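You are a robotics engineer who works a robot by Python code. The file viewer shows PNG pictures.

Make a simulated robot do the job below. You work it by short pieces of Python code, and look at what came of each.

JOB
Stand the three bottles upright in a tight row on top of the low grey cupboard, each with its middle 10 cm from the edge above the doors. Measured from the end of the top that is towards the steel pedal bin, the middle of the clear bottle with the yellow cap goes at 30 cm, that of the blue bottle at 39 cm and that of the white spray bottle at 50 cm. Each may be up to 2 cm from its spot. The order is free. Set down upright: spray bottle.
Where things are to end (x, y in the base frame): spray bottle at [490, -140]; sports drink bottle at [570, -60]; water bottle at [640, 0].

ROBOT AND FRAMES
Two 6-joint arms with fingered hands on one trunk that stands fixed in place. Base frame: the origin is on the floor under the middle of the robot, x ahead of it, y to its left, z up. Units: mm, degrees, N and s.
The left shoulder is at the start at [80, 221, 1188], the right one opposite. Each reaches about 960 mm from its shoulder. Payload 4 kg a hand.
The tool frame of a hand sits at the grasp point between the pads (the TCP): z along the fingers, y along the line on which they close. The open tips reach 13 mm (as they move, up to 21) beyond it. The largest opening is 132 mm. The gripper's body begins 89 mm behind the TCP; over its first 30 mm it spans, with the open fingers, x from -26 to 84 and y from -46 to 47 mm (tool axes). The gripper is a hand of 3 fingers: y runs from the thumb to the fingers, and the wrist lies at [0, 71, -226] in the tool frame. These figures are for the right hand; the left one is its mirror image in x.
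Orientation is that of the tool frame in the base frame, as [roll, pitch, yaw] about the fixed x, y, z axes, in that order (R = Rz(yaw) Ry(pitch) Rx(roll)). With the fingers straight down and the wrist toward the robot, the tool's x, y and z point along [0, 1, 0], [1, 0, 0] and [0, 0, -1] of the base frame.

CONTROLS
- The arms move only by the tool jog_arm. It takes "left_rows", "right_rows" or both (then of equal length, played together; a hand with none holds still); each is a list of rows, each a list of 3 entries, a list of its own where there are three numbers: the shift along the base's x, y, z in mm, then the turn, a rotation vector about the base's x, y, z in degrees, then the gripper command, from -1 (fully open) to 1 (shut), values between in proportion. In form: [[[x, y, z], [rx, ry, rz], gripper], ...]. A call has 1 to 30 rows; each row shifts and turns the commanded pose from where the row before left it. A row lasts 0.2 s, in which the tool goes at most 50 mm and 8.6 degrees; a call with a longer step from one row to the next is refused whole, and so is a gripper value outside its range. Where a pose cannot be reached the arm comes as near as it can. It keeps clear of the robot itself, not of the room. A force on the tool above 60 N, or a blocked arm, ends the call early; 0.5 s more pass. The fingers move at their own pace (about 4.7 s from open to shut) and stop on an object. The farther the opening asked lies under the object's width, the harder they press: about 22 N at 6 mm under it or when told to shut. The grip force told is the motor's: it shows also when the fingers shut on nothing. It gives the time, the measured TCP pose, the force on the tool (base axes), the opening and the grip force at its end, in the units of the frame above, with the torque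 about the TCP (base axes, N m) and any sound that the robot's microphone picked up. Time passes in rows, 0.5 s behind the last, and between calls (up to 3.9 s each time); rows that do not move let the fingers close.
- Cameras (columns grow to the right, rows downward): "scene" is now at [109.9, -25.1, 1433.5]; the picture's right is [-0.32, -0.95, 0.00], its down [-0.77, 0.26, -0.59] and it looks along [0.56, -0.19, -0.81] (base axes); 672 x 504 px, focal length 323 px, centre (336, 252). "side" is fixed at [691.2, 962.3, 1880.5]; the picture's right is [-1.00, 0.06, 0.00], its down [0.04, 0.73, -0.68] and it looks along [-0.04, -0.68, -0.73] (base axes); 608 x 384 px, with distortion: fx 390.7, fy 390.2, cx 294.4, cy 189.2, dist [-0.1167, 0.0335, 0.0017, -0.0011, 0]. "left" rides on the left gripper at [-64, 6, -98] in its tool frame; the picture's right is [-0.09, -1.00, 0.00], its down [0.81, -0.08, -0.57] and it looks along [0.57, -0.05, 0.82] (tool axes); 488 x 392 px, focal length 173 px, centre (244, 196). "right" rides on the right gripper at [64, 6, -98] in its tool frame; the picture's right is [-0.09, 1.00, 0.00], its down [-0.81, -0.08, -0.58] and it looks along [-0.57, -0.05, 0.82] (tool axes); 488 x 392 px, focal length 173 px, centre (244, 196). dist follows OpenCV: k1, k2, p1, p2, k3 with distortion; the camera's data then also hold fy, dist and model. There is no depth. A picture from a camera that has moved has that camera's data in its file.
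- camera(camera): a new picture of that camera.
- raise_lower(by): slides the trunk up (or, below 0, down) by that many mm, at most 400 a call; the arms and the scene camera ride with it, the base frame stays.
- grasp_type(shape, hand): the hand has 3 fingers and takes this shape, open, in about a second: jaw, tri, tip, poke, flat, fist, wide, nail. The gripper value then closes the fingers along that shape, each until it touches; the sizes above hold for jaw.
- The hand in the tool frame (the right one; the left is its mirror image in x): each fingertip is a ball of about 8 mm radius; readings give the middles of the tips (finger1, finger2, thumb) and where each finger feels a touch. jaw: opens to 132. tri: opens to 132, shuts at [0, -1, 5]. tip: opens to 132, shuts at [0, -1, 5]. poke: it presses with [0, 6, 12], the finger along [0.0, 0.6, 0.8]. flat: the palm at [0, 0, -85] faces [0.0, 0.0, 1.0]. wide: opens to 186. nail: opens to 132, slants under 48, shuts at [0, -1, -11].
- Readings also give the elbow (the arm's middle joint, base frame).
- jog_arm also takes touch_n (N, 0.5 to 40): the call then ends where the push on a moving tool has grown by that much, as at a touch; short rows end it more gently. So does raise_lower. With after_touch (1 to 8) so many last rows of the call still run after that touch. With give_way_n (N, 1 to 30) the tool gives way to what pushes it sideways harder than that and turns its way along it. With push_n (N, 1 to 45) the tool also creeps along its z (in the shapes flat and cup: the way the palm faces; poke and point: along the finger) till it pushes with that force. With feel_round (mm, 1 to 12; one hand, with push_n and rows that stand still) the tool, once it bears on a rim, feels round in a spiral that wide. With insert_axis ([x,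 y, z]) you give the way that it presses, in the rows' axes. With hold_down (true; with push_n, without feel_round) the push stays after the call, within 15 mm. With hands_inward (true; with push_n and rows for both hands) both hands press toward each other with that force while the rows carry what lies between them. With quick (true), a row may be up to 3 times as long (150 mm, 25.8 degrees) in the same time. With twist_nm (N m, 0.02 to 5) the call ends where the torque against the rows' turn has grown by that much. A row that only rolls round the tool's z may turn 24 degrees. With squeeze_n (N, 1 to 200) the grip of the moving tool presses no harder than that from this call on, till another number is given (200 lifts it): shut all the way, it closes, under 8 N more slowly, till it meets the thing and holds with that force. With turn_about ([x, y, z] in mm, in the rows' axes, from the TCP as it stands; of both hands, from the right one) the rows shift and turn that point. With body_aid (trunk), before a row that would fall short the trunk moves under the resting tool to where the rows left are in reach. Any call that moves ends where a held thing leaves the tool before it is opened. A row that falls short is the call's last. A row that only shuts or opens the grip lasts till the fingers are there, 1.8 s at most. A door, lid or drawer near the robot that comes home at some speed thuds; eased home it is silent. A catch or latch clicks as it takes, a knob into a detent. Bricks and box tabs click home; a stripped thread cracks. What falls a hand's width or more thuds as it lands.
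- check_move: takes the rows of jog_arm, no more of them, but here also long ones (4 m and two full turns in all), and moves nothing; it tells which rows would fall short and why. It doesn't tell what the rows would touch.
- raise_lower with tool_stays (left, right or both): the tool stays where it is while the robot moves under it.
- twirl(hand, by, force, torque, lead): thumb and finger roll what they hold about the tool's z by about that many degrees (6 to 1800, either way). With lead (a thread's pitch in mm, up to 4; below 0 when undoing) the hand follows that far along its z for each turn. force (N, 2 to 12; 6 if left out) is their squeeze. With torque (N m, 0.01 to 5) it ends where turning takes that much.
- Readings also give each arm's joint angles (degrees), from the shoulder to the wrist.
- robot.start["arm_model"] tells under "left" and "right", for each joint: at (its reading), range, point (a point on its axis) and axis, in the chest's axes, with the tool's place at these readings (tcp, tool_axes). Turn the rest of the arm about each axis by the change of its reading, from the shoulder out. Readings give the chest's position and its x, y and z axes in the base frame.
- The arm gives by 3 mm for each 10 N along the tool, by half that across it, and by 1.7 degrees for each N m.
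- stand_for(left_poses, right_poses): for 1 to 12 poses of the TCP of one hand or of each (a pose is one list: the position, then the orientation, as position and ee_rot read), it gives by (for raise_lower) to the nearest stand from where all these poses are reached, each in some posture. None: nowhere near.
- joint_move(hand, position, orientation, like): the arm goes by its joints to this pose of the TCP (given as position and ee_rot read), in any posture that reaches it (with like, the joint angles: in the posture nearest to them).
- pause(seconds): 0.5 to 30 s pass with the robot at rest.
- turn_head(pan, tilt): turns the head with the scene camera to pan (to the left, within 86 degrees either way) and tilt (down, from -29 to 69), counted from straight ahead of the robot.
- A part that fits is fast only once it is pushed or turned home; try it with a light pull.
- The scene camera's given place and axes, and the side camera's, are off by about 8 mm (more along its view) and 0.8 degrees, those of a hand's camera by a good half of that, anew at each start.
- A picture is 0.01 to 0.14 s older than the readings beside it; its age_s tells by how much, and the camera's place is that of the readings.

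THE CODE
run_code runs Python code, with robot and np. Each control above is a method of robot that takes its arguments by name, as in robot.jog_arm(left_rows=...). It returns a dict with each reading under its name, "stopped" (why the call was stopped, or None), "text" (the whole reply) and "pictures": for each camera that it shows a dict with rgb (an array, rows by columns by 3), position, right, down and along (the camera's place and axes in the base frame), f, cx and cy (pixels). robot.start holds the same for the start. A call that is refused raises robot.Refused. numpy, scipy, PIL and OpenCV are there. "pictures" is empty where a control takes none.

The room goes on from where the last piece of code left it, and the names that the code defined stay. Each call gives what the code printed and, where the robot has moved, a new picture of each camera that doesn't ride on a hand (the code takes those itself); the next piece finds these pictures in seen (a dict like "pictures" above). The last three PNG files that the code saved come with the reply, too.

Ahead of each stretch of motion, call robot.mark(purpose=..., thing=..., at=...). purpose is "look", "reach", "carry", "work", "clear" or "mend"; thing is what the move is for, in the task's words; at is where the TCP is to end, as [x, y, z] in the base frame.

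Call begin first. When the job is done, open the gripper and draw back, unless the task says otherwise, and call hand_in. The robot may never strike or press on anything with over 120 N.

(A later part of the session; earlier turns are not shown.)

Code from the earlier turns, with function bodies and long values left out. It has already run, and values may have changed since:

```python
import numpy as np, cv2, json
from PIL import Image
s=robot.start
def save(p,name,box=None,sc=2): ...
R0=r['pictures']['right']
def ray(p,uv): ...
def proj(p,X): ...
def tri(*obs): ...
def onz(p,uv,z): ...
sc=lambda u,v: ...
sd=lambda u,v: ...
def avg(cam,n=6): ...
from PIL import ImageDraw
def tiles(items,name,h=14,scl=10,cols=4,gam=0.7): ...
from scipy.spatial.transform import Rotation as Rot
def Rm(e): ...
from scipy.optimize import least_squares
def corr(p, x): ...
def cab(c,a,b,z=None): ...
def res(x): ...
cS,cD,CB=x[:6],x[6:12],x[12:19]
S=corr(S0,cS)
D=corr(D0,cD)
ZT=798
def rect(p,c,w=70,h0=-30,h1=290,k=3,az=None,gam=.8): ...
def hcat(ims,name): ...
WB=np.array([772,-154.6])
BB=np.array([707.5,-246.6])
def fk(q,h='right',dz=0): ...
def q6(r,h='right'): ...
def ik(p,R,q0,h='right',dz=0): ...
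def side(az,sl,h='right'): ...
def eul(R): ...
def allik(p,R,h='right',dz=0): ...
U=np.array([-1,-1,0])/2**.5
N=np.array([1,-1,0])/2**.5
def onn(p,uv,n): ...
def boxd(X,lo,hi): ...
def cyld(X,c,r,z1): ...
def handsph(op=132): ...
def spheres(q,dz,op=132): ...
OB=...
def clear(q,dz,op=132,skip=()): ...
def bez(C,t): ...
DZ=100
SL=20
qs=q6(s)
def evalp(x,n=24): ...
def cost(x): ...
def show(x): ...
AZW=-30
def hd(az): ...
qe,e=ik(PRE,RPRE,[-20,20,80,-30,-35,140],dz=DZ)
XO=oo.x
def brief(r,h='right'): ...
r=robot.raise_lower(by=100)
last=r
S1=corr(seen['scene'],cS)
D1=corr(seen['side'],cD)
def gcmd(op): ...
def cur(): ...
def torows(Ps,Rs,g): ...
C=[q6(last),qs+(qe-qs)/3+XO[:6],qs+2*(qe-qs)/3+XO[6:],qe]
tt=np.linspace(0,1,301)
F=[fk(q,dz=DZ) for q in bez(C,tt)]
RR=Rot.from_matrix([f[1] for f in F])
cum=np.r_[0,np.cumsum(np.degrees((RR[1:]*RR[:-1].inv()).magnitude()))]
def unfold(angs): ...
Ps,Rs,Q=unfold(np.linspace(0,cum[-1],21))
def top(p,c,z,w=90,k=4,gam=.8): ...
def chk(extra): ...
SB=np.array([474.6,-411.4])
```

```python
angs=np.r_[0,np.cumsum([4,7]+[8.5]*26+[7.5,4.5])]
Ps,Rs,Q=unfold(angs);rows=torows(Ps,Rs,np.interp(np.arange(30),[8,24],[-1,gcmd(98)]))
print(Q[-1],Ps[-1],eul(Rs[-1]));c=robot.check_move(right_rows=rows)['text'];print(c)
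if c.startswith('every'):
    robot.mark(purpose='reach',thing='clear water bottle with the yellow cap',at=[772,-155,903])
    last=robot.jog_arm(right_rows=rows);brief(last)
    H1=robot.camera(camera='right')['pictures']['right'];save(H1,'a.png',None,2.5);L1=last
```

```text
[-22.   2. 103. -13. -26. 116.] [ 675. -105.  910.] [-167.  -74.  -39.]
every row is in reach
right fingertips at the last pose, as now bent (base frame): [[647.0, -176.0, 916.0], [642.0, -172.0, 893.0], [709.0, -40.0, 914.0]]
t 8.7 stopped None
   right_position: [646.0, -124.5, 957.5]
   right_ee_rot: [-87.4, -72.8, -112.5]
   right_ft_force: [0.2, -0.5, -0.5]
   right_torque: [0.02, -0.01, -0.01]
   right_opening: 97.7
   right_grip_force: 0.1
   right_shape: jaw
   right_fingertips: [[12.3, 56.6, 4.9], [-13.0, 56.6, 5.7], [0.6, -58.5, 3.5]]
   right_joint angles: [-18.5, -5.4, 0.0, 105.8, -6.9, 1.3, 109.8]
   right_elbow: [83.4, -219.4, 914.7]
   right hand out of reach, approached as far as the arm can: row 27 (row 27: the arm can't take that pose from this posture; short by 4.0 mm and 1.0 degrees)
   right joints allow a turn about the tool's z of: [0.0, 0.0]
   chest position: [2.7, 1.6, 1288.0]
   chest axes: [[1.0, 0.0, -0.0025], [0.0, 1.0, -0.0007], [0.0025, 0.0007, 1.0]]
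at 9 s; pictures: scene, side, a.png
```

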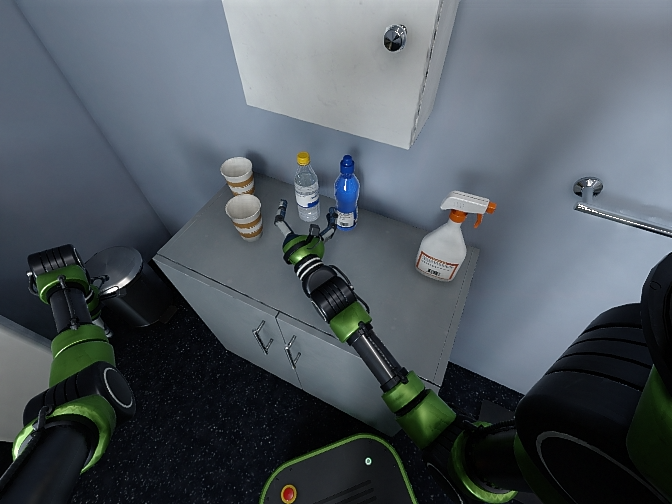

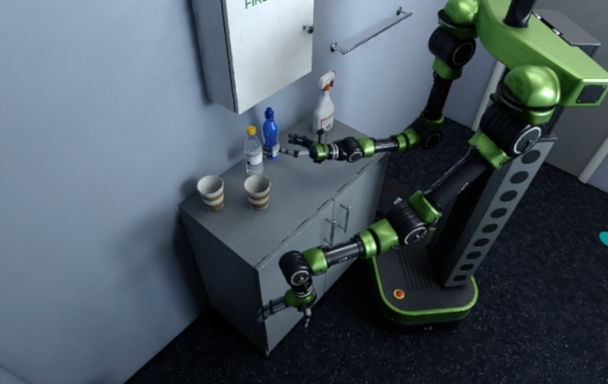

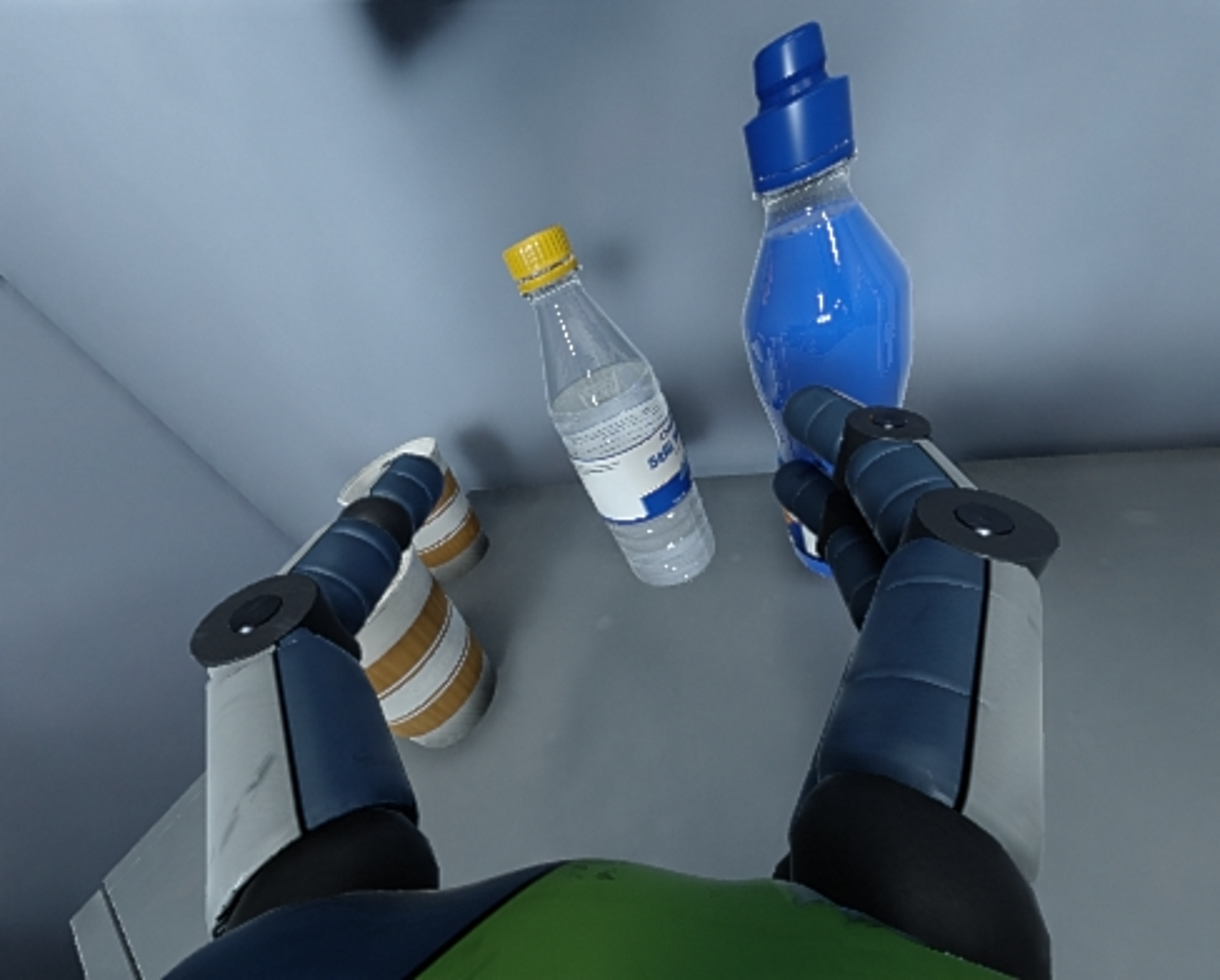

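```python
np.set_printoptions(precision=1,suppress=True,linewidth=160)
S2r=seen['scene'];S2=corr(S2r,cS);D2=corr(seen['side'],cD)
def intool(H,L):
    p=np.array(L['right_position']);R=Rm(L['right_ee_rot']);q=dict(H)
    q['position']=R.T@(H['position']-p)
    for k in('right','down','along'): q[k]=R.T@H[k]
    return q
HT=intool(H1,L1);print(HT['position'])
def onx(p,uv,x):
    o,d=ray(p,uv);return o+d*(x-o[0])/d[0]
h=lambda u,v:(u/2.5-.5,v/2.5-.5)
for x_ in (23,26): print('PIP',onx(HT,h(985,520),x_),'DIP',onx(HT,h(887,421),x_-1),'thumb',onx(HT,h(256,615),x_-11))
print(proj(HT,np.array(L1['right_fingertips']))*2.5+1.25)
H0T=intool(R0,s);print(proj(H0T,np.array(s['right_fingertips']))*2+1)
print('open PIP',onx(H0T,sc(772,408),24),'DIP',onx(H0T,sc(738,334),23))
print('yel',tri((H1,h(535,241)),(S,(298.5,117.3)),(D,(250.9,127.3))))
print('blue',tri((H1,h(786,41)),(S,(347.9,117.3)),(D,(268.5,108.2))))
hcat([rect(H1,WB,50),rect(S2,WB,50),rect(H1,BB,50),rect(S2,BB,50)],'a.png')
T=np.array(L1['right_fingertips'])@Rm(L1['right_ee_rot']).T+np.array(L1['right_position'])
tiles([(c,tuple(x)) for c in (S2,D2) for x in proj(c,T)],'b.png',h=18,scl=8,cols=3)
hcat([rect(S2,SB,80,az=-45)],'c.png')
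```

```text
[ 63.5   5.4 -99.2]
PIP [ 23.   51.4 -54.8] DIP [ 22.   54.9 -23.8] thumb [ 12.  -57.6 -52.8]
PIP [ 26.   48.  -58.1] DIP [ 25.   51.4 -29.2] thumb [ 15.  -53.9 -55.5]
[[825.2 405.5]
 [807.7 484.3]
 [407.6 481.5]]
[[724.5 329.1]
 [705.1 390.2]
 [287.5 396.5]]
open PIP [ 24.   49.3 -49. ] DIP [ 23.   60.6 -19.5]
yel (array([ 773.1, -155.3, 1015.5]), [2.8, 1.0, 2.6])
blue (array([ 708.5, -246.9, 1033.4]), [1.7, 1.3, 1.3])
at 9 s; pictures: a.png, b.png, c.png
```

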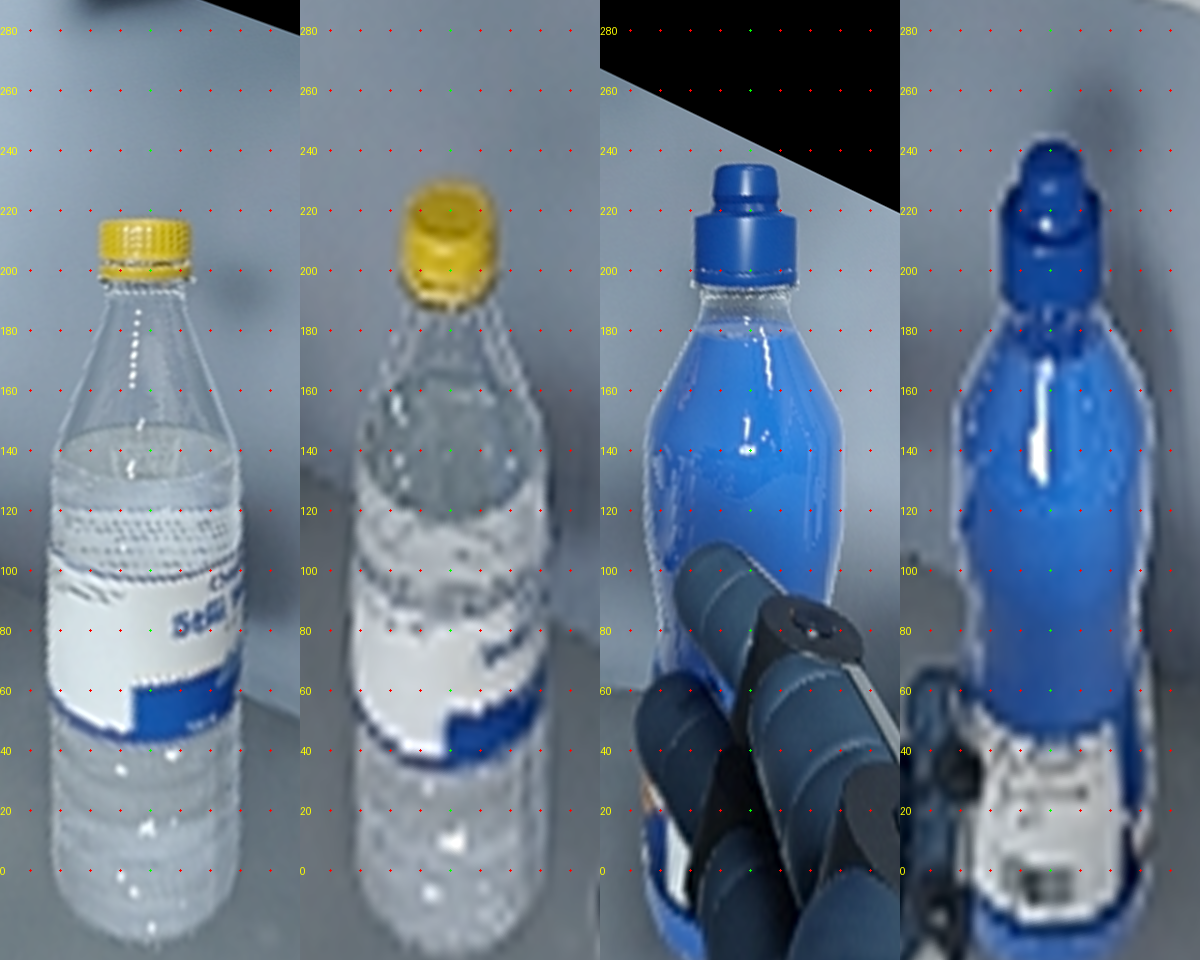

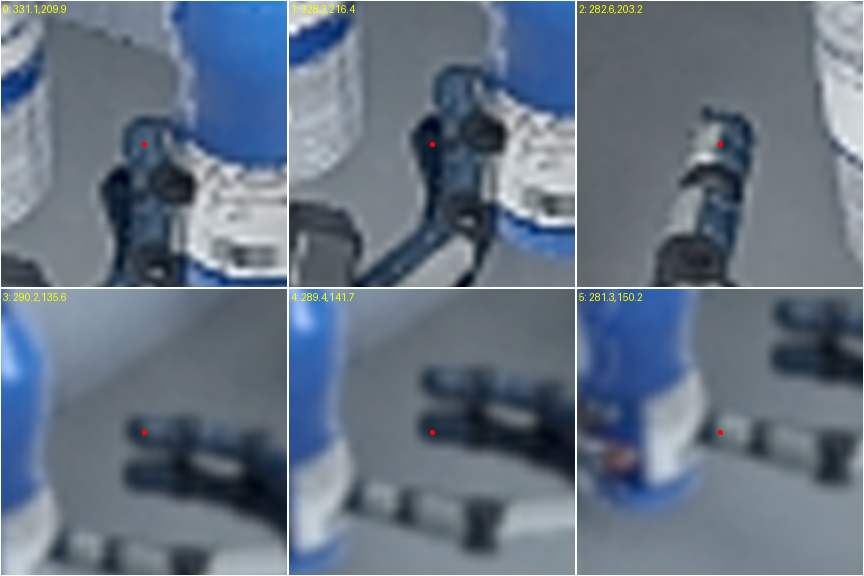

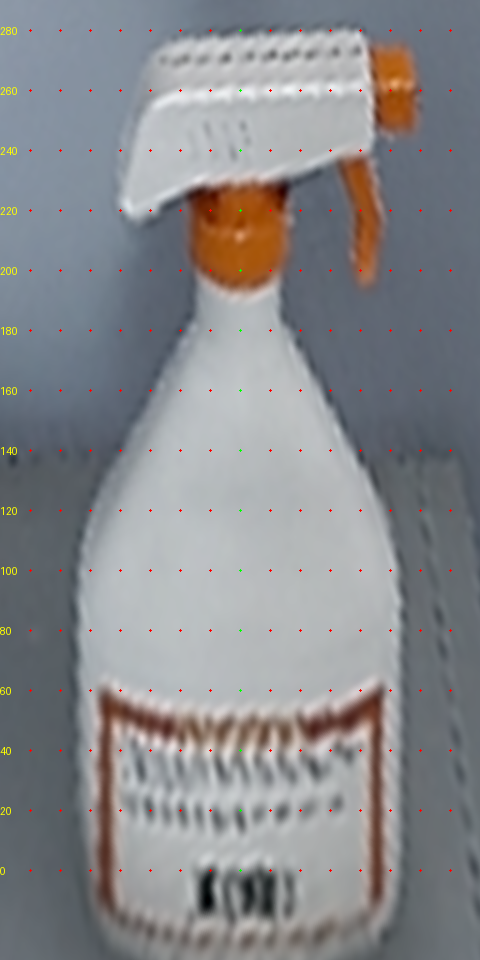

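```python
WB=np.array([772.7,-154.3]);BB=np.array([708.3,-246.6])
def handsph(op=132):
    w=op/2+8
    L=[[0,0,-115,48],[0,25,-172,42],[64,6,-98,28],[40,6,-110,15]]
    for x_,sg in((12,1),(-12,1),(0,-1)):
        L+=[[x_,sg*w,5,10],[x_,sg*min(w,64),-22,11],[x_,sg*min(w,56),-52,14]]
    return np.array(L,float)
def grasp(c,h,az,sl=SL,deep=8):
    R=side(az,sl);return np.r_[c[0],c[1],ZT+h]+deep*R[:,2],R
GW,RW=grasp(WB,104,AZW);PRE=GW-75*hd(AZW)+[0,0,6]
q1,e=ik(PRE,RW,qe,dz=DZ);print(GW,PRE,q1,e)
ok=True
for t in np.linspace(0,1,6):
    d,p,R=clear(q6(last)*(1-t)+q1*t,DZ,98);print(p,{k:int(v) for k,v in d.items() if v<100});ok&=min(d.values())>20
qg,e=ik(GW,RW,q1,dz=DZ);print(qg,{k:int(v) for k,v in clear(qg,DZ,98)[0].items()})
if ok:
    robot.mark(purpose='reach',thing='clear water bottle with the yellow cap',at=GW.tolist())
    last=robot.joint_move(hand='right',position=PRE.tolist(),orientation=eul(RW).tolist(),like=np.insert(q1,2,0).tolist());brief(last)
    H2=robot.camera(camera='right')['pictures']['right'];save(H2,'a.png',None,2.5);L2=last
    hcat([rect(H2,WB,50),rect(H2,BB,50)],'b.png')
```

```text
[ 779.2 -158.1  899.3] [ 714.3 -120.6  905.3] [-19.4   9.2  97.2 -13.8 -32.5 116.9] 1.2074550804994903e-12
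[ 646.3 -125.4  958.3] {'top': 67, 'cupn': 96, 'water': 85, 'blue': 56}
[ 664.7 -121.   944.8] {'top': 72, 'cupn': 72, 'water': 72, 'blue': 47}
[ 680.7 -118.5  932.6] {'top': 67, 'cupn': 54, 'water': 62, 'blue': 40}
[ 694.4 -117.7  921.7] {'top': 64, 'cupn': 42, 'water': 53, 'blue': 36}
[ 705.6 -118.4  912.5] {'top': 62, 'cupn': 35, 'water': 44, 'blue': 32}
[ 714.3 -120.6  905.3] {'top': 62, 'cupn': 31, 'water': 37, 'blue': 29}
[-12.7  17.1  85.5  -2.  -27.8 105.2] {'wcab': 129, 'top': 65, 'wall': 51, 'head': 447, 'cupn': 46, 'cupf': 108, 'water': 0, 'blue': 10, 'spray': 162}
t 10.3 stopped None
   right_position: [711.9, -120.5, 904.9]
   right_ee_rot: [179.9, -69.9, -29.9]
   right_ft_force: [-0.1, 0.6, -0.2]
   right_torque: [0.02, 0.03, -0.01]
   right_opening: 97.7
   right_grip_force: 0.0
   right_shape: jaw
   right_fingertips: [[12.3, 56.6, 4.9], [-13.0, 56.6, 5.7], [0.6, -58.5, 3.5]]
   right_joint angles: [-19.4, 9.3, 0.0, 97.1, -14.0, -32.3, 117.0]
   right_elbow: [171.5, -190.2, 926.0]
   chest position: [3.1, 1.7, 1288.0]
   chest axes: [[1.0, 0.0, -0.0028], [0.0, 1.0, -0.0008], [0.0028, 0.0008, 1.0]]
at 10 s; pictures: scene, side, a.png, b.png
```

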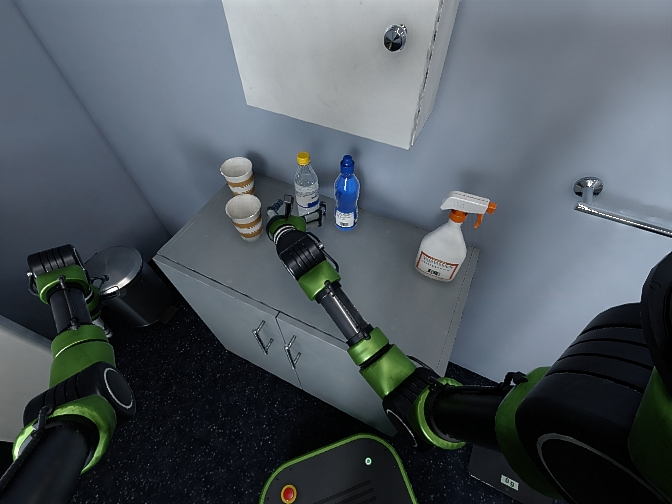

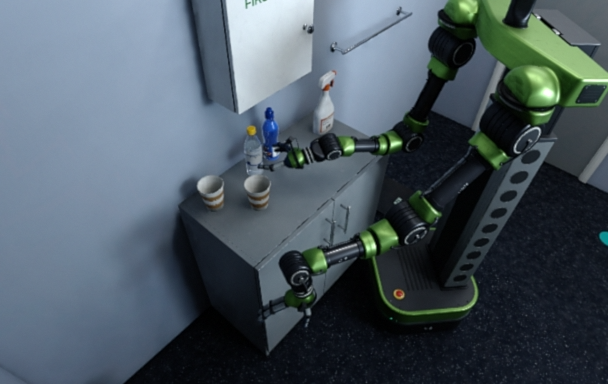

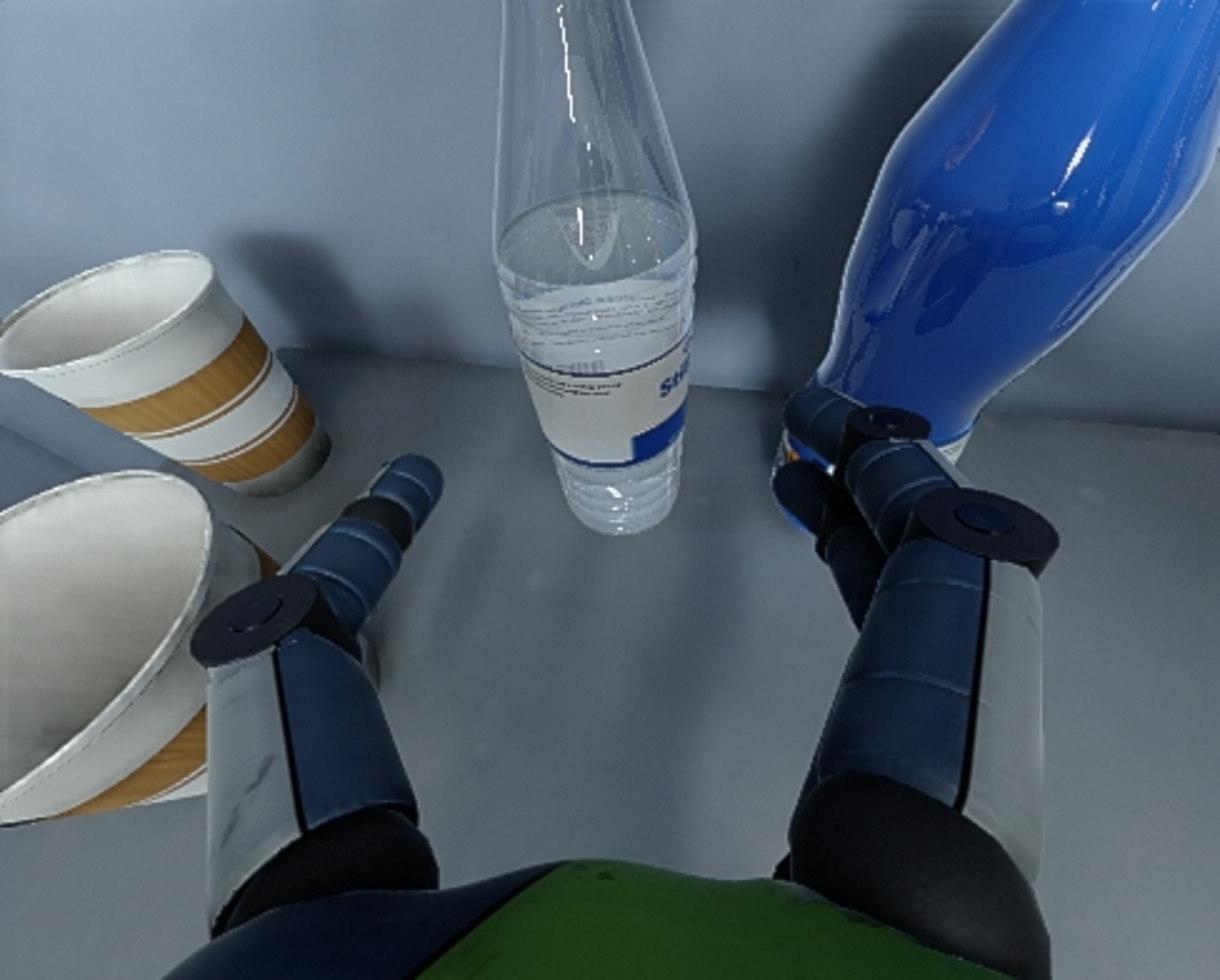

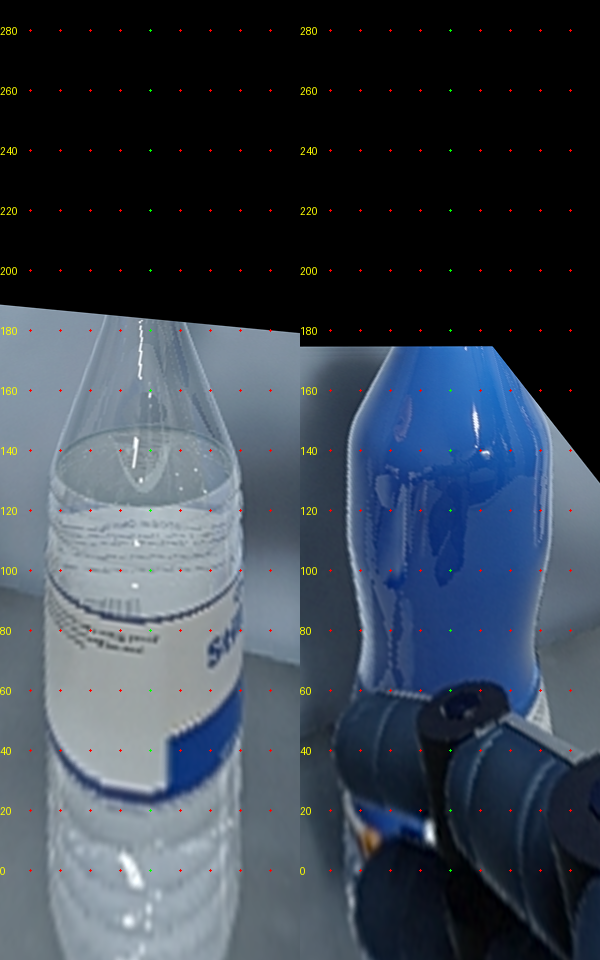

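```python
from scipy.interpolate import PchipInterpolator,CubicSpline
from scipy.spatial.transform import Slerp
def ease(n,a=.3,b=.35):
    t=(np.arange(n)+.5)/n;v=np.minimum(1,np.minimum(t/a,(1-t)/b));return np.r_[0,np.cumsum(v)]/v.sum()
def path(wps,n,a=.3,b=.35):
    p0,R0_=cur();Pw=np.array([p0]+[w[0] for w in wps],float);Rw=Rot.from_matrix([R0_]+[w[1] for w in wps])
    V=(Rw*Rw[0].inv()).as_rotvec()
    d=np.r_[0,np.cumsum(np.hypot(np.linalg.norm(np.diff(Pw,axis=0),axis=1),150*np.linalg.norm(np.diff(V,axis=0),axis=1)))];d/=d[-1]
    u=ease(n,a,b);Ps=PchipInterpolator(d,Pw)(u);Rs=(Rot.from_rotvec(PchipInterpolator(d,V)(u))*Rw[0]).as_matrix()
    return list(Ps),list(Rs)
def audit(Ps,Rs,op,held=None,hr=34,verbose=False):
    q=q6(last);m={};ops=np.broadcast_to(op,len(Ps));Q=[];em=0
    for p,R,o in zip(Ps,Rs,ops):
        q,e=ik(p,R,q,dz=DZ);Q.append(q);em=max(em,e);d=clear(q,DZ,o,skip=(held,))[0]
        if held:
            c=p-8*R[:,2]
            for k,(cc,rr,z1) in OB.items():
                if k!=held: d['held-'+k]=np.linalg.norm(c[:2]-cc)-rr-hr
        if verbose: print(p,q,{k:int(v) for k,v in d.items() if v<40})
        for k,v in d.items(): m[k]=min(m.get(k,1e9),v)
    Q=np.array(Q);print('ikerr',round(em,2),'qmin',Q.min(0),'qmax',Q.max(0),'dq',np.abs(np.diff(Q,axis=0)).max(0));print({k:int(v) for k,v in m.items() if v<100})
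def go(rows,**k):
    global last
    c=robot.check_move(right_rows=rows)['text']
    if not c.startswith('every'): print(c);raise RuntimeError('not in reach')
    last=robot.jog_arm(right_rows=rows,**k);brief(last)
def handpic(name='a.png'):
    H=robot.camera(camera='right')['pictures']['right'];save(H,name,None,2);return H
WB=np.array([773.2,-153.4]);OB['water']=(WB,34,1020)
GW,RW=grasp(WB,104,AZW)
Ps,Rs=path([(GW,RW)],6);audit(Ps,Rs,92)
robot.mark(purpose='reach',thing='clear water bottle with the yellow cap',at=GW.tolist())
go(torows(Ps,Rs,gcmd(90))+[[[0,0,0],[0,0,0],1]],squeeze_n=18)
H3=handpic();L3=last
```

```text
ikerr 0.0 qmin [-19.5   8.9  85.3 -13.9 -32.7 105.3] qmax [-12.8  17.2  97.6  -2.1 -27.7 117. ] dq [1.7 2.1 3.1 2.9 1.2 2.9]
{'top': 61, 'wall': 53, 'cupn': 31, 'water': 0, 'blue': 14}
t 14.0 stopped None
   right_position: [780.4, -155.6, 898.9]
   right_ee_rot: [179.9, -69.9, -29.9]
   right_ft_force: [0.9, 0.2, -0.6]
   right_torque: [0.0, 0.03, -0.01]
   right_opening: 50.6
   right_grip_force: 17.6
   right_shape: jaw
   right_fingertips: [[12.2, 32.4, 5.1], [-12.3, 36.4, 5.3], [0.0, -30.9, 2.9]]
   right_touch: [[10.5, 29.4, 0.2], [-12.4, 31.1, 3.5], [-0.9, -26.6, 1.1]]
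   right_joint angles: [-12.7, 17.5, 0.0, 85.0, -2.1, -27.5, 105.3]
   right_elbow: [226.5, -190.6, 943.5]
   right joints allow a turn about the tool's z of: [10.0, -320.0]
   chest position: [3.5, 0.7, 1286.8]
   chest axes: [[1.0, 0.0, -0.0033], [0.0, 1.0, -0.0008], [0.0033, 0.0008, 1.0]]
at 14 s; pictures: scene, side, a.png
```

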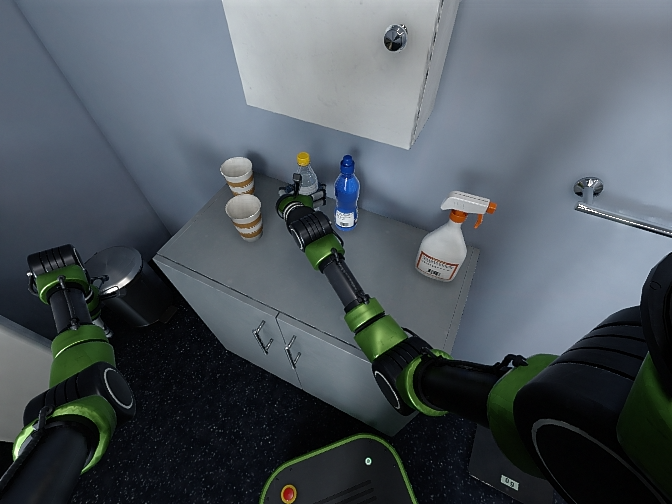

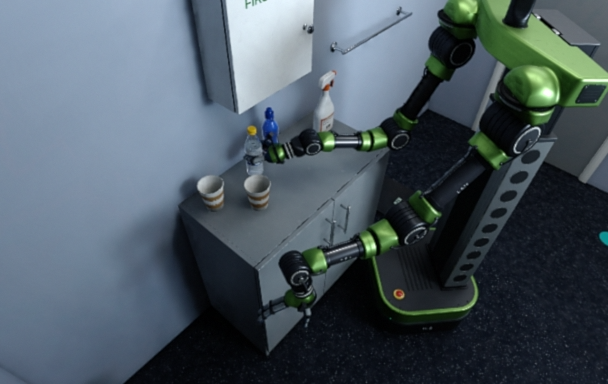

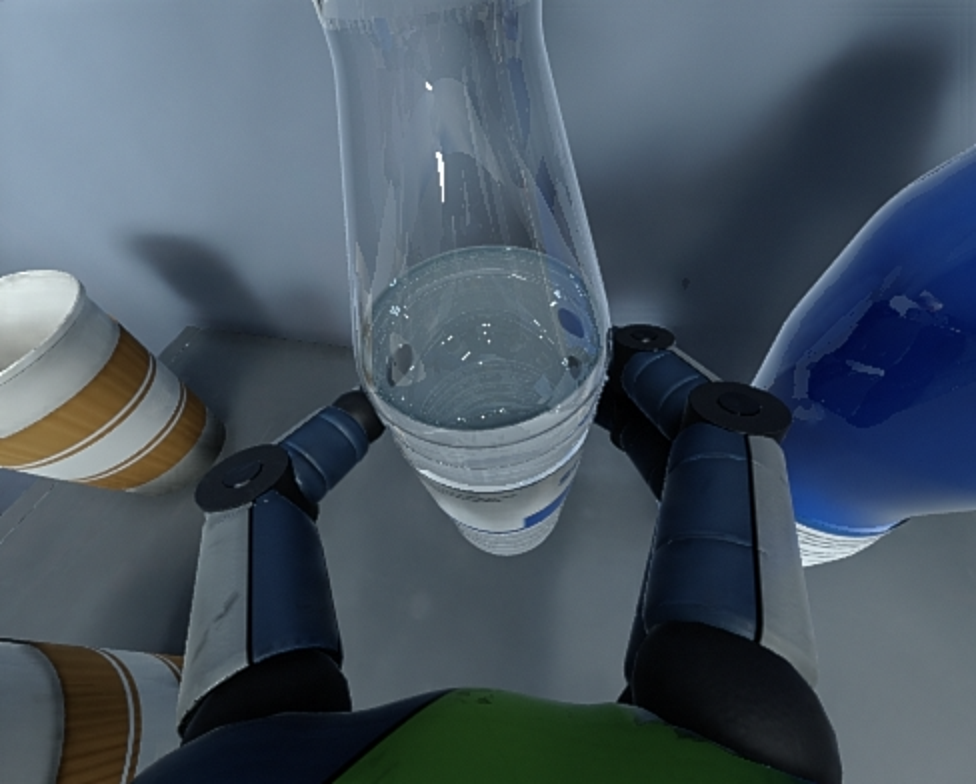

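```python
def views(c,name='b.png',H=None,w=50):
    hcat([rect(p,c,w) for p in ([H] if H else [])+[corr(seen['scene'],cS),corr(seen['side'],cD)]],name)
views(WB,H=H3)
TW=np.array([637,1.5]);TB=np.array([571.5,-61]);TS=np.array([492.5,-139.5])
def placepose(c,T,daz):
    p,R=cur();Rz=Rot.from_euler('z',daz,degrees=True).as_matrix()
    return np.r_[T,0]+Rz@(p-np.r_[c,0]),Rz@R
PD,RD=placepose(WB,TW,10);p0,R0_=cur();print(PD)
def rz(a,R): return Rot.from_euler('z',a,degrees=True).as_matrix()@R
Ps,Rs=path([(p0+[-10,6,22],R0_),(np.array([685,-95,p0[2]+35]),rz(4,R0_)),(PD+[2,-6,22],RD),(PD+[0,0,7],RD)],16);audit(Ps,Rs,75,'water',verbose=True)
```

```text
[644.5   0.6 898.9]
[ 780.4 -155.6  898.9] [-13.   17.4  85.1  -2.4 -27.8 105.7] {'blue': 24}
[ 779.6 -155.2  901.4] [-13.   17.3  85.6  -2.5 -28.2 105.8] {'blue': 24}
[ 777.2 -153.7  909.1] [-13.3  17.1  87.1  -2.9 -29.6 106.1] {'blue': 24}
[ 772.2 -150.7  919.3] [-13.7  16.8  89.4  -3.6 -31.5 106.8] {'blue': 25}
[ 762.7 -145.2  924. ] [-14.6  15.7  91.8  -4.8 -32.8 108. ] {'blue': 25}
[ 745.1 -136.1  928.2] [-16.   13.4  95.5  -6.1 -34.4 109.2] {'blue': 26}
[ 723.2 -124.2  931.3] [-17.9  10.7  99.7  -7.3 -36.  110.3] {'blue': 34}
[ 702.  -110.6  933.2] [-19.9   8.2 103.4  -8.6 -37.2 111.5] {}
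[685.8 -96.  933.9] [-22.1   6.4 105.7 -10.  -37.9 112.8] {'cupn': 39}
[674.3 -77.6 933.4] [-24.4   5.5 106.7 -11.5 -38.2 114.2] {'cupn': 33}
[663.9 -54.5 931.6] [-27.2   5.  107.  -13.  -38.2 115.7] {'cupn': 28}
[655.3 -31.5 928.5] [-29.9   4.9 106.6 -14.8 -37.9 117.5] {'cupn': 29}
[649.8 -15.4 924.9] [-31.8   5.  105.9 -16.5 -37.6 119.2] {'cupn': 33}
[646.8  -6.3 921.4] [-33.    5.1 105.2 -18.1 -37.2 120.8] {'cupn': 36}
[645.3  -2.  914.8] [-33.6   5.  104.1 -19.5 -36.3 122.3] {'cupn': 38}
[644.7  -0.  908.1] [-33.9   4.9 103.1 -20.4 -35.4 123.4] {'cupn': 39}
[644.5   0.6 905.9] [-34.    4.9 102.8 -20.8 -35.1 123.7] {'cupn': 39}
ikerr 0.0 qmin [-34.    4.9  85.1 -20.8 -38.2 105.7] qmax [-13.   17.4 107.   -2.4 -27.8 123.7] dq [2.8 2.7 4.2 1.7 1.9 1.7]
{'top': 61, 'wall': 55, 'cupn': 28, 'blue': 24, 'held-cupn': 40, 'held-blue': 47}
at 14 s; pictures: b.png
```

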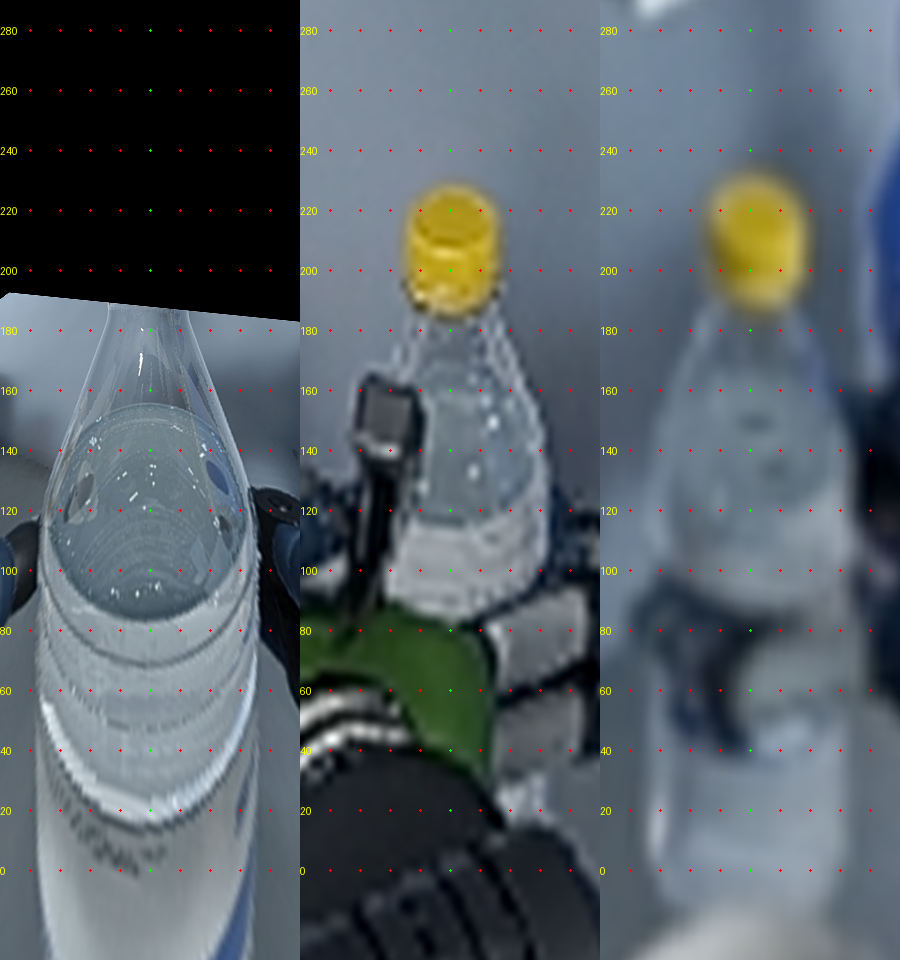

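```python
robot.mark(purpose='carry',thing='clear water bottle with the yellow cap',at=PD.tolist())
go(torows(Ps,Rs,1))
H4=handpic();L4=last
def fresh():
    return corr(robot.camera(camera='scene')['pictures']['scene'],cS),corr(robot.camera(camera='side')['pictures']['side'],cD)
def views(c,name='b.png',H=None,w=50):
    hcat([rect(p,c,w,h0=-45) for p in ([H] if H else [])+list(fresh())],name)
views(TW,H=H4)
```

```text
t 17.6 stopped None
   right_position: [645.2, 0.0, 908.5]
   right_ee_rot: [179.8, -70.2, -19.8]
   right_ft_force: [0.5, -1.1, 2.3]
   right_torque: [-0.11, -0.01, 0.0]
   right_opening: 45.8
   right_grip_force: 17.9
   right_shape: jaw
   right_fingertips: [[12.1, 26.8, 4.5], [-12.3, 36.4, 5.3], [-0.3, -28.8, 2.7]]
   right_touch: [[9.4, 22.2, 2.1], [-12.1, 30.5, 4.7], [-2.1, -23.1, 2.5]]
   right_joint angles: [-33.5, 5.1, 0.0, 102.6, -20.3, -34.7, 123.0]
   right_elbow: [137.0, -180.9, 919.1]
   right joints allow a turn about the tool's z of: [10.0, -320.0]
   chest position: [4.2, 1.0, 1288.1]
   chest axes: [[1.0, -0.0001, -0.0023], [0.0001, 1.0, -0.0008], [0.0023, 0.0008, 1.0]]
at 18 s; pictures: scene, side, a.png, b.png
```

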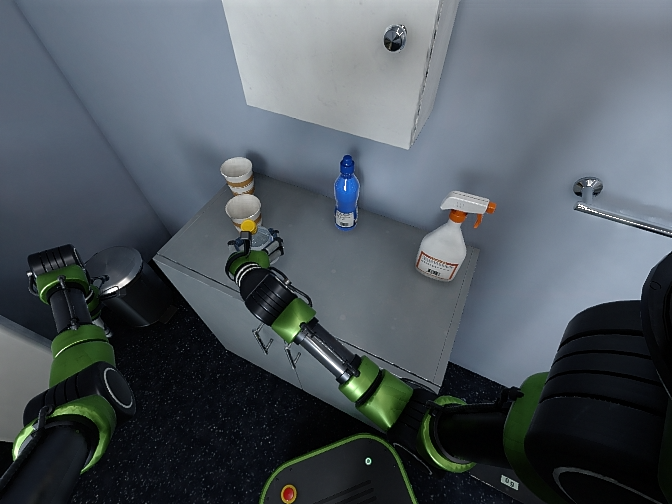

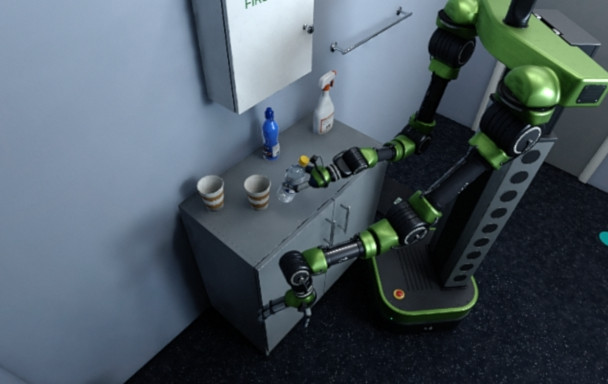

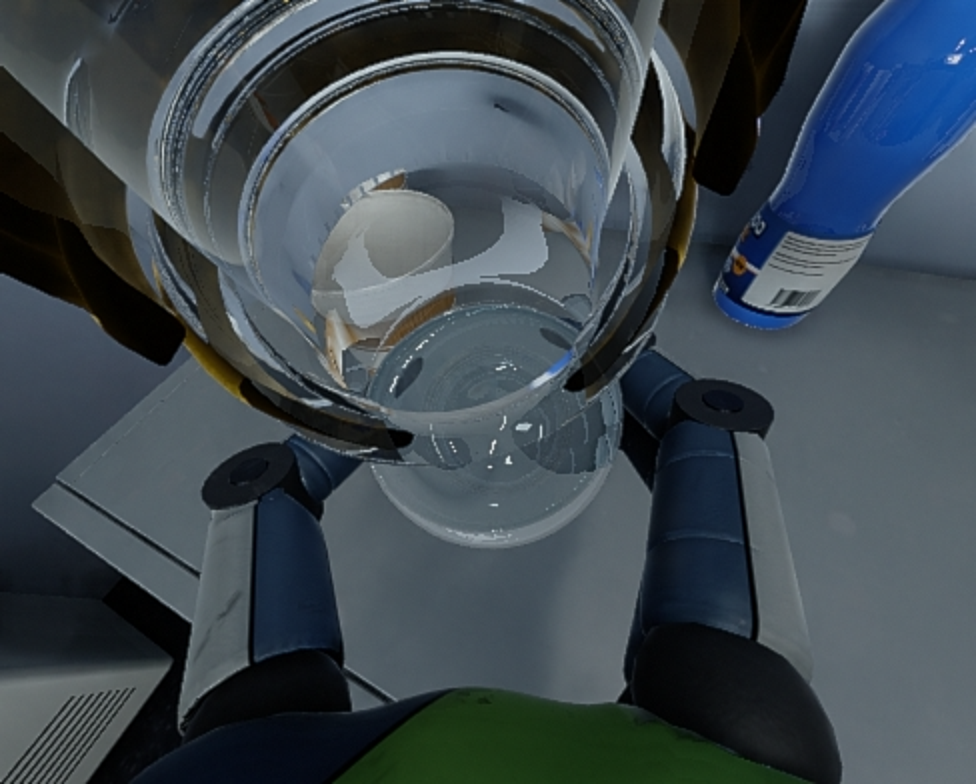

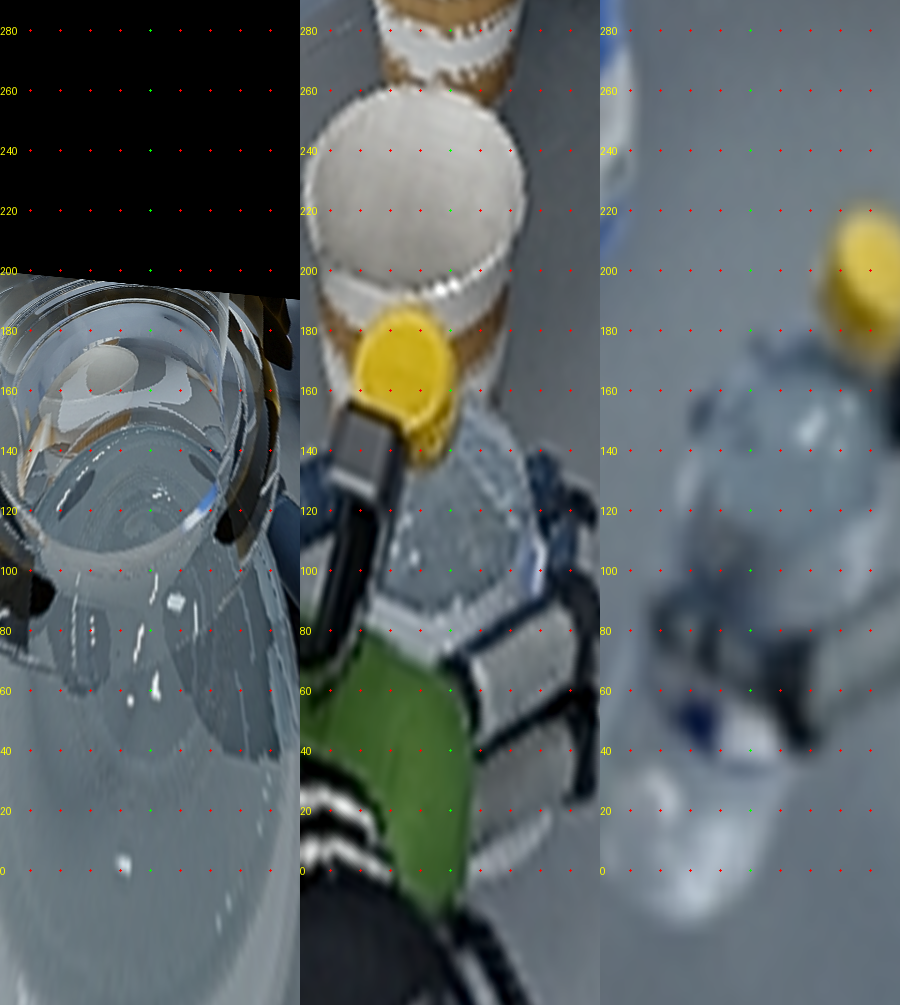

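```python
S4,D4=corr(avg('scene',2),cS),corr(avg('side',4),cD)
save(S4,'a.png',(210,190,310,290),10);save(D4,'b.png',(260,140,340,220),12)
p,R=cur()
def rectpt(pic,c,a,hh):
    c=np.array([c[0],c[1],ZT]);d=c-pic['position'];d[2]=0;d/=np.linalg.norm(d);r=np.array([d[1],-d[0],0])
    return proj(pic,c+a*r+[0,0,hh])[0]
cap,e=tri((S4,rectpt(S4,TW,(403-450)/3,290-367/3)),(D4,rectpt(D4,TW,(873-750)/3,290-258/3)));print(cap,e,R.T@(cap-p))
```

```text
[ 596.3   13.6 1009.9] [1.1, 1.1] [ 78.3   4.  -82. ]
at 18 s; pictures: a.png, b.png
```

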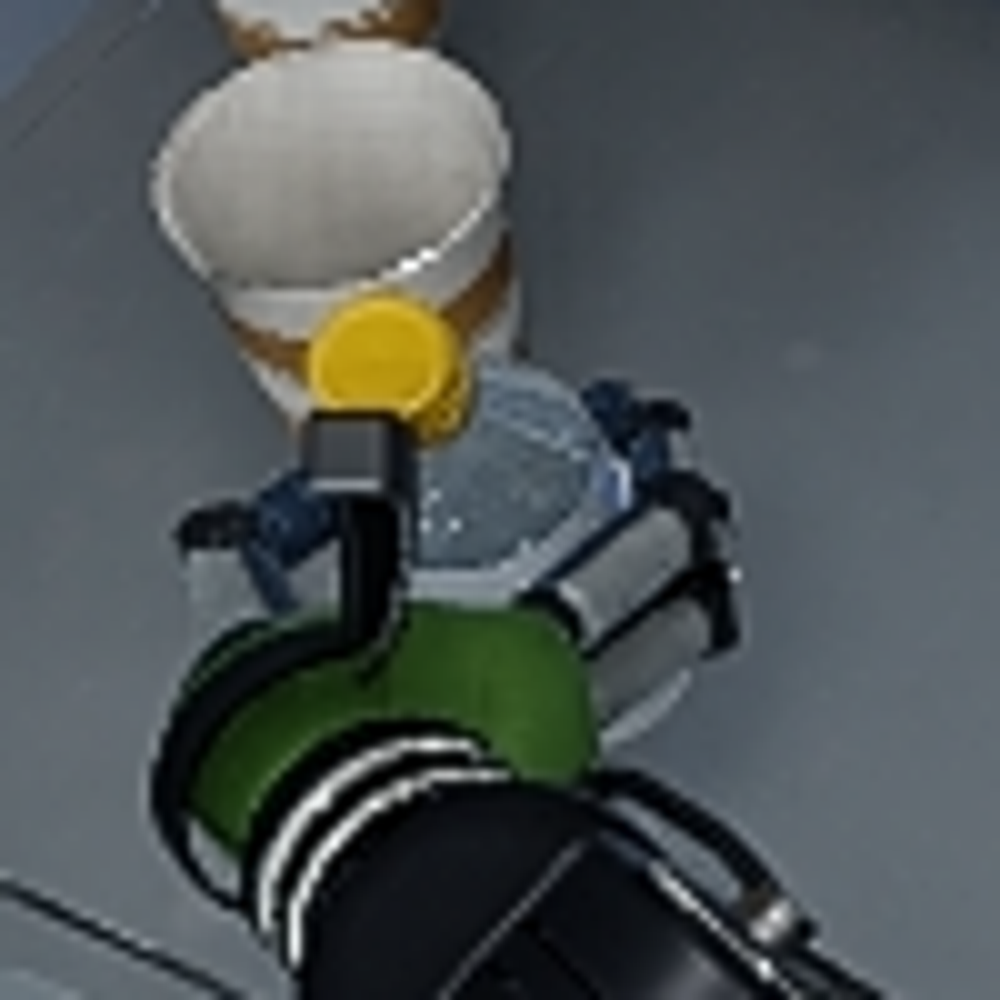

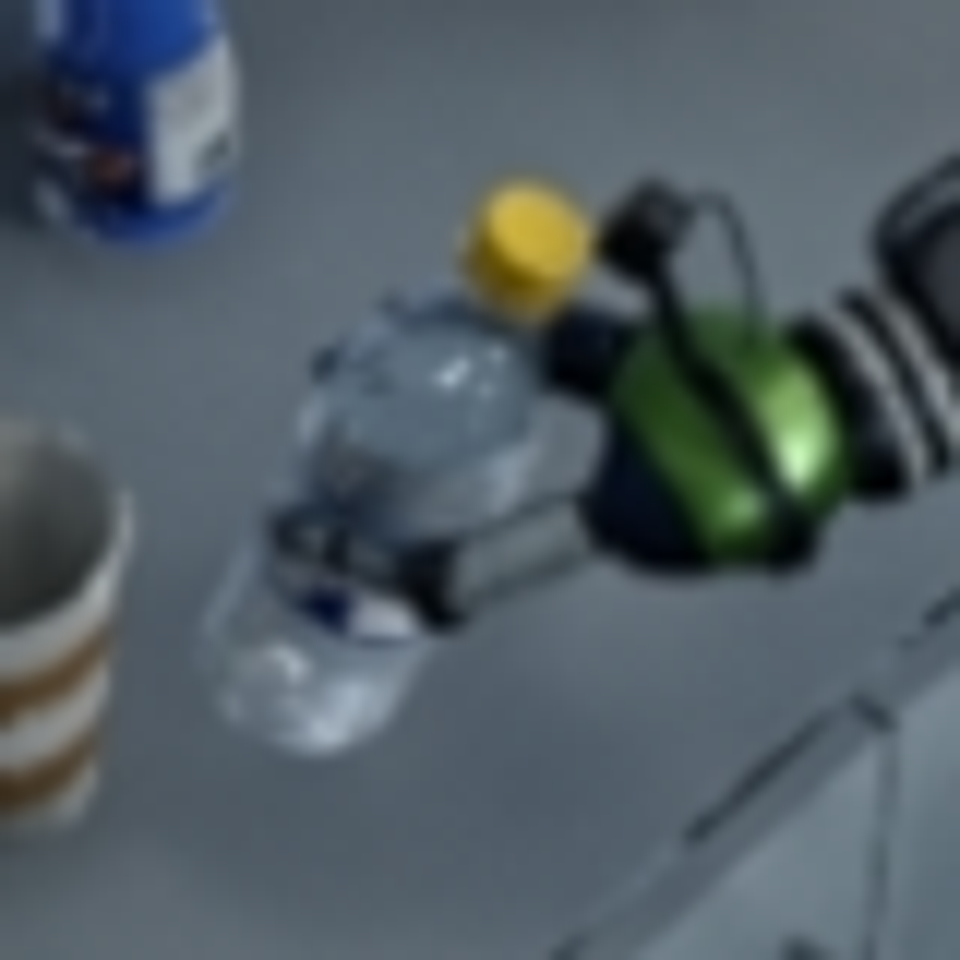

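```python
def linedist(o,d,b,a):
    n=np.cross(d,a);return abs((o-b)@n)/np.linalg.norm(n)
dd=lambda u,v:(260+u/12-.5,140+v/12-.5);ss=lambda u,v:(210+u/10-.5,190+v/10-.5)
def axis(x): a=np.array([x[3],x[4],1.]);return x[:3],a/np.linalg.norm(a)
def f(x):
    b,a=axis(x);r=[]
    r+=list(proj(S4,b+219*a)[0]-ss(380,357))+list(2*(proj(D4,b+219*a)[0]-dd(537,232)))
    for uv in [(208,620),(245,545),(412,680),(305,415),(532,470)]: r.append((linedist(*ray(D4,dd(*uv)),b,a)-32.5)/1.5)
    for uv in [(366,420),(400,505),(490,548),(580,512),(622,425)]:
        o,d=ray(H4,sc(*uv));c=b+132*a;X=o+d*((c-o)@a)/(d@a);r.append(np.linalg.norm(X-c)-32.5)
    return r
o=least_squares(f,[665,-10,805,-.3,.1]);b,a=axis(o.x);print(b,a*100,np.degrees(np.arccos(a[2])),np.array(o.fun))
p,R=cur();print('in tool',R.T@(b-p),R.T@a*100)
ax=np.cross(a,[0,0,1]);rv=ax/np.linalg.norm(ax)*np.arccos(a[2]);Rc=Rot.from_rotvec(rv).as_matrix();print(np.degrees(rv))
for daz in (0,-10,-15):
    Rn=rz(daz,Rc@R);pn=np.r_[TW,ZT]-Rn@(R.T@(b-p));print(pn,eul(Rn),Rn[:,2]*100)
    Ps,Rs=path([(p+[0,0,7],R),(pn+[0,0,7],Rn)],7);audit(Ps,Rs,70,'water')
    print(robot.check_move(right_rows=torows(Ps,Rs,1)+[[[0,0,-10],[0,0,0],1]])['text'].split('\n')[0])
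```

```text
[667.4  -4.7 803.6] [-33.    8.7  94. ] 19.97167778906791 [ 0.1  0.3 -0.1  0.2 -0.4 -0.1 -0.7  1.  -0.8 -0.6  0.3  1.2  0.2 -0.6]
in tool [-91.   -3.3  56.6] [ 76.9   3.3 -63.8]
[ 5.1 19.3 -0. ]
[650.8  -3.2 904.3] [177.1 -50.3 -17.4] [ 71.8 -27.8 -63.8]
ikerr 0.0 qmin [-33.9   4.9 103.  -20.7 -59.1 118.8] qmax [-29.3  12.5 106.1  -2.2 -35.1 123.4] dq [1.5 2.4 0.9 5.6 7.5 1.6]
{'top': 72, 'cupn': 34, 'held-cupn': 35}
every row is in reach
[649.7  -5.6 904.3] [177.1 -50.3 -27.4] [ 65.8 -39.9 -63.8]
ikerr 0.0 qmin [-33.9   4.9 102.6 -20.7 -60.  122.8] qmax [-32.5  14.8 104.3 -15.3 -35.1 132.4] dq [0.6 3.2 0.8 1.6 7.7 3.1]
{'top': 73, 'cupn': 28, 'held-cupn': 35}
every row is in reach
[649.1  -6.6 904.3] [177.1 -50.3 -32.4] [ 62.1 -45.5 -63.8]
ikerr 0.0 qmin [-34.4   4.9 100.6 -22.  -61.2 122.9] qmax [-33.9  16.3 103.9 -20.3 -35.1 138.8] dq [0.3 3.6 1.4 0.8 8.  4.9]
{'top': 73, 'cupn': 25, 'held-cupn': 36}
every row is in reach
at 18 s; pictures: scene, side
```

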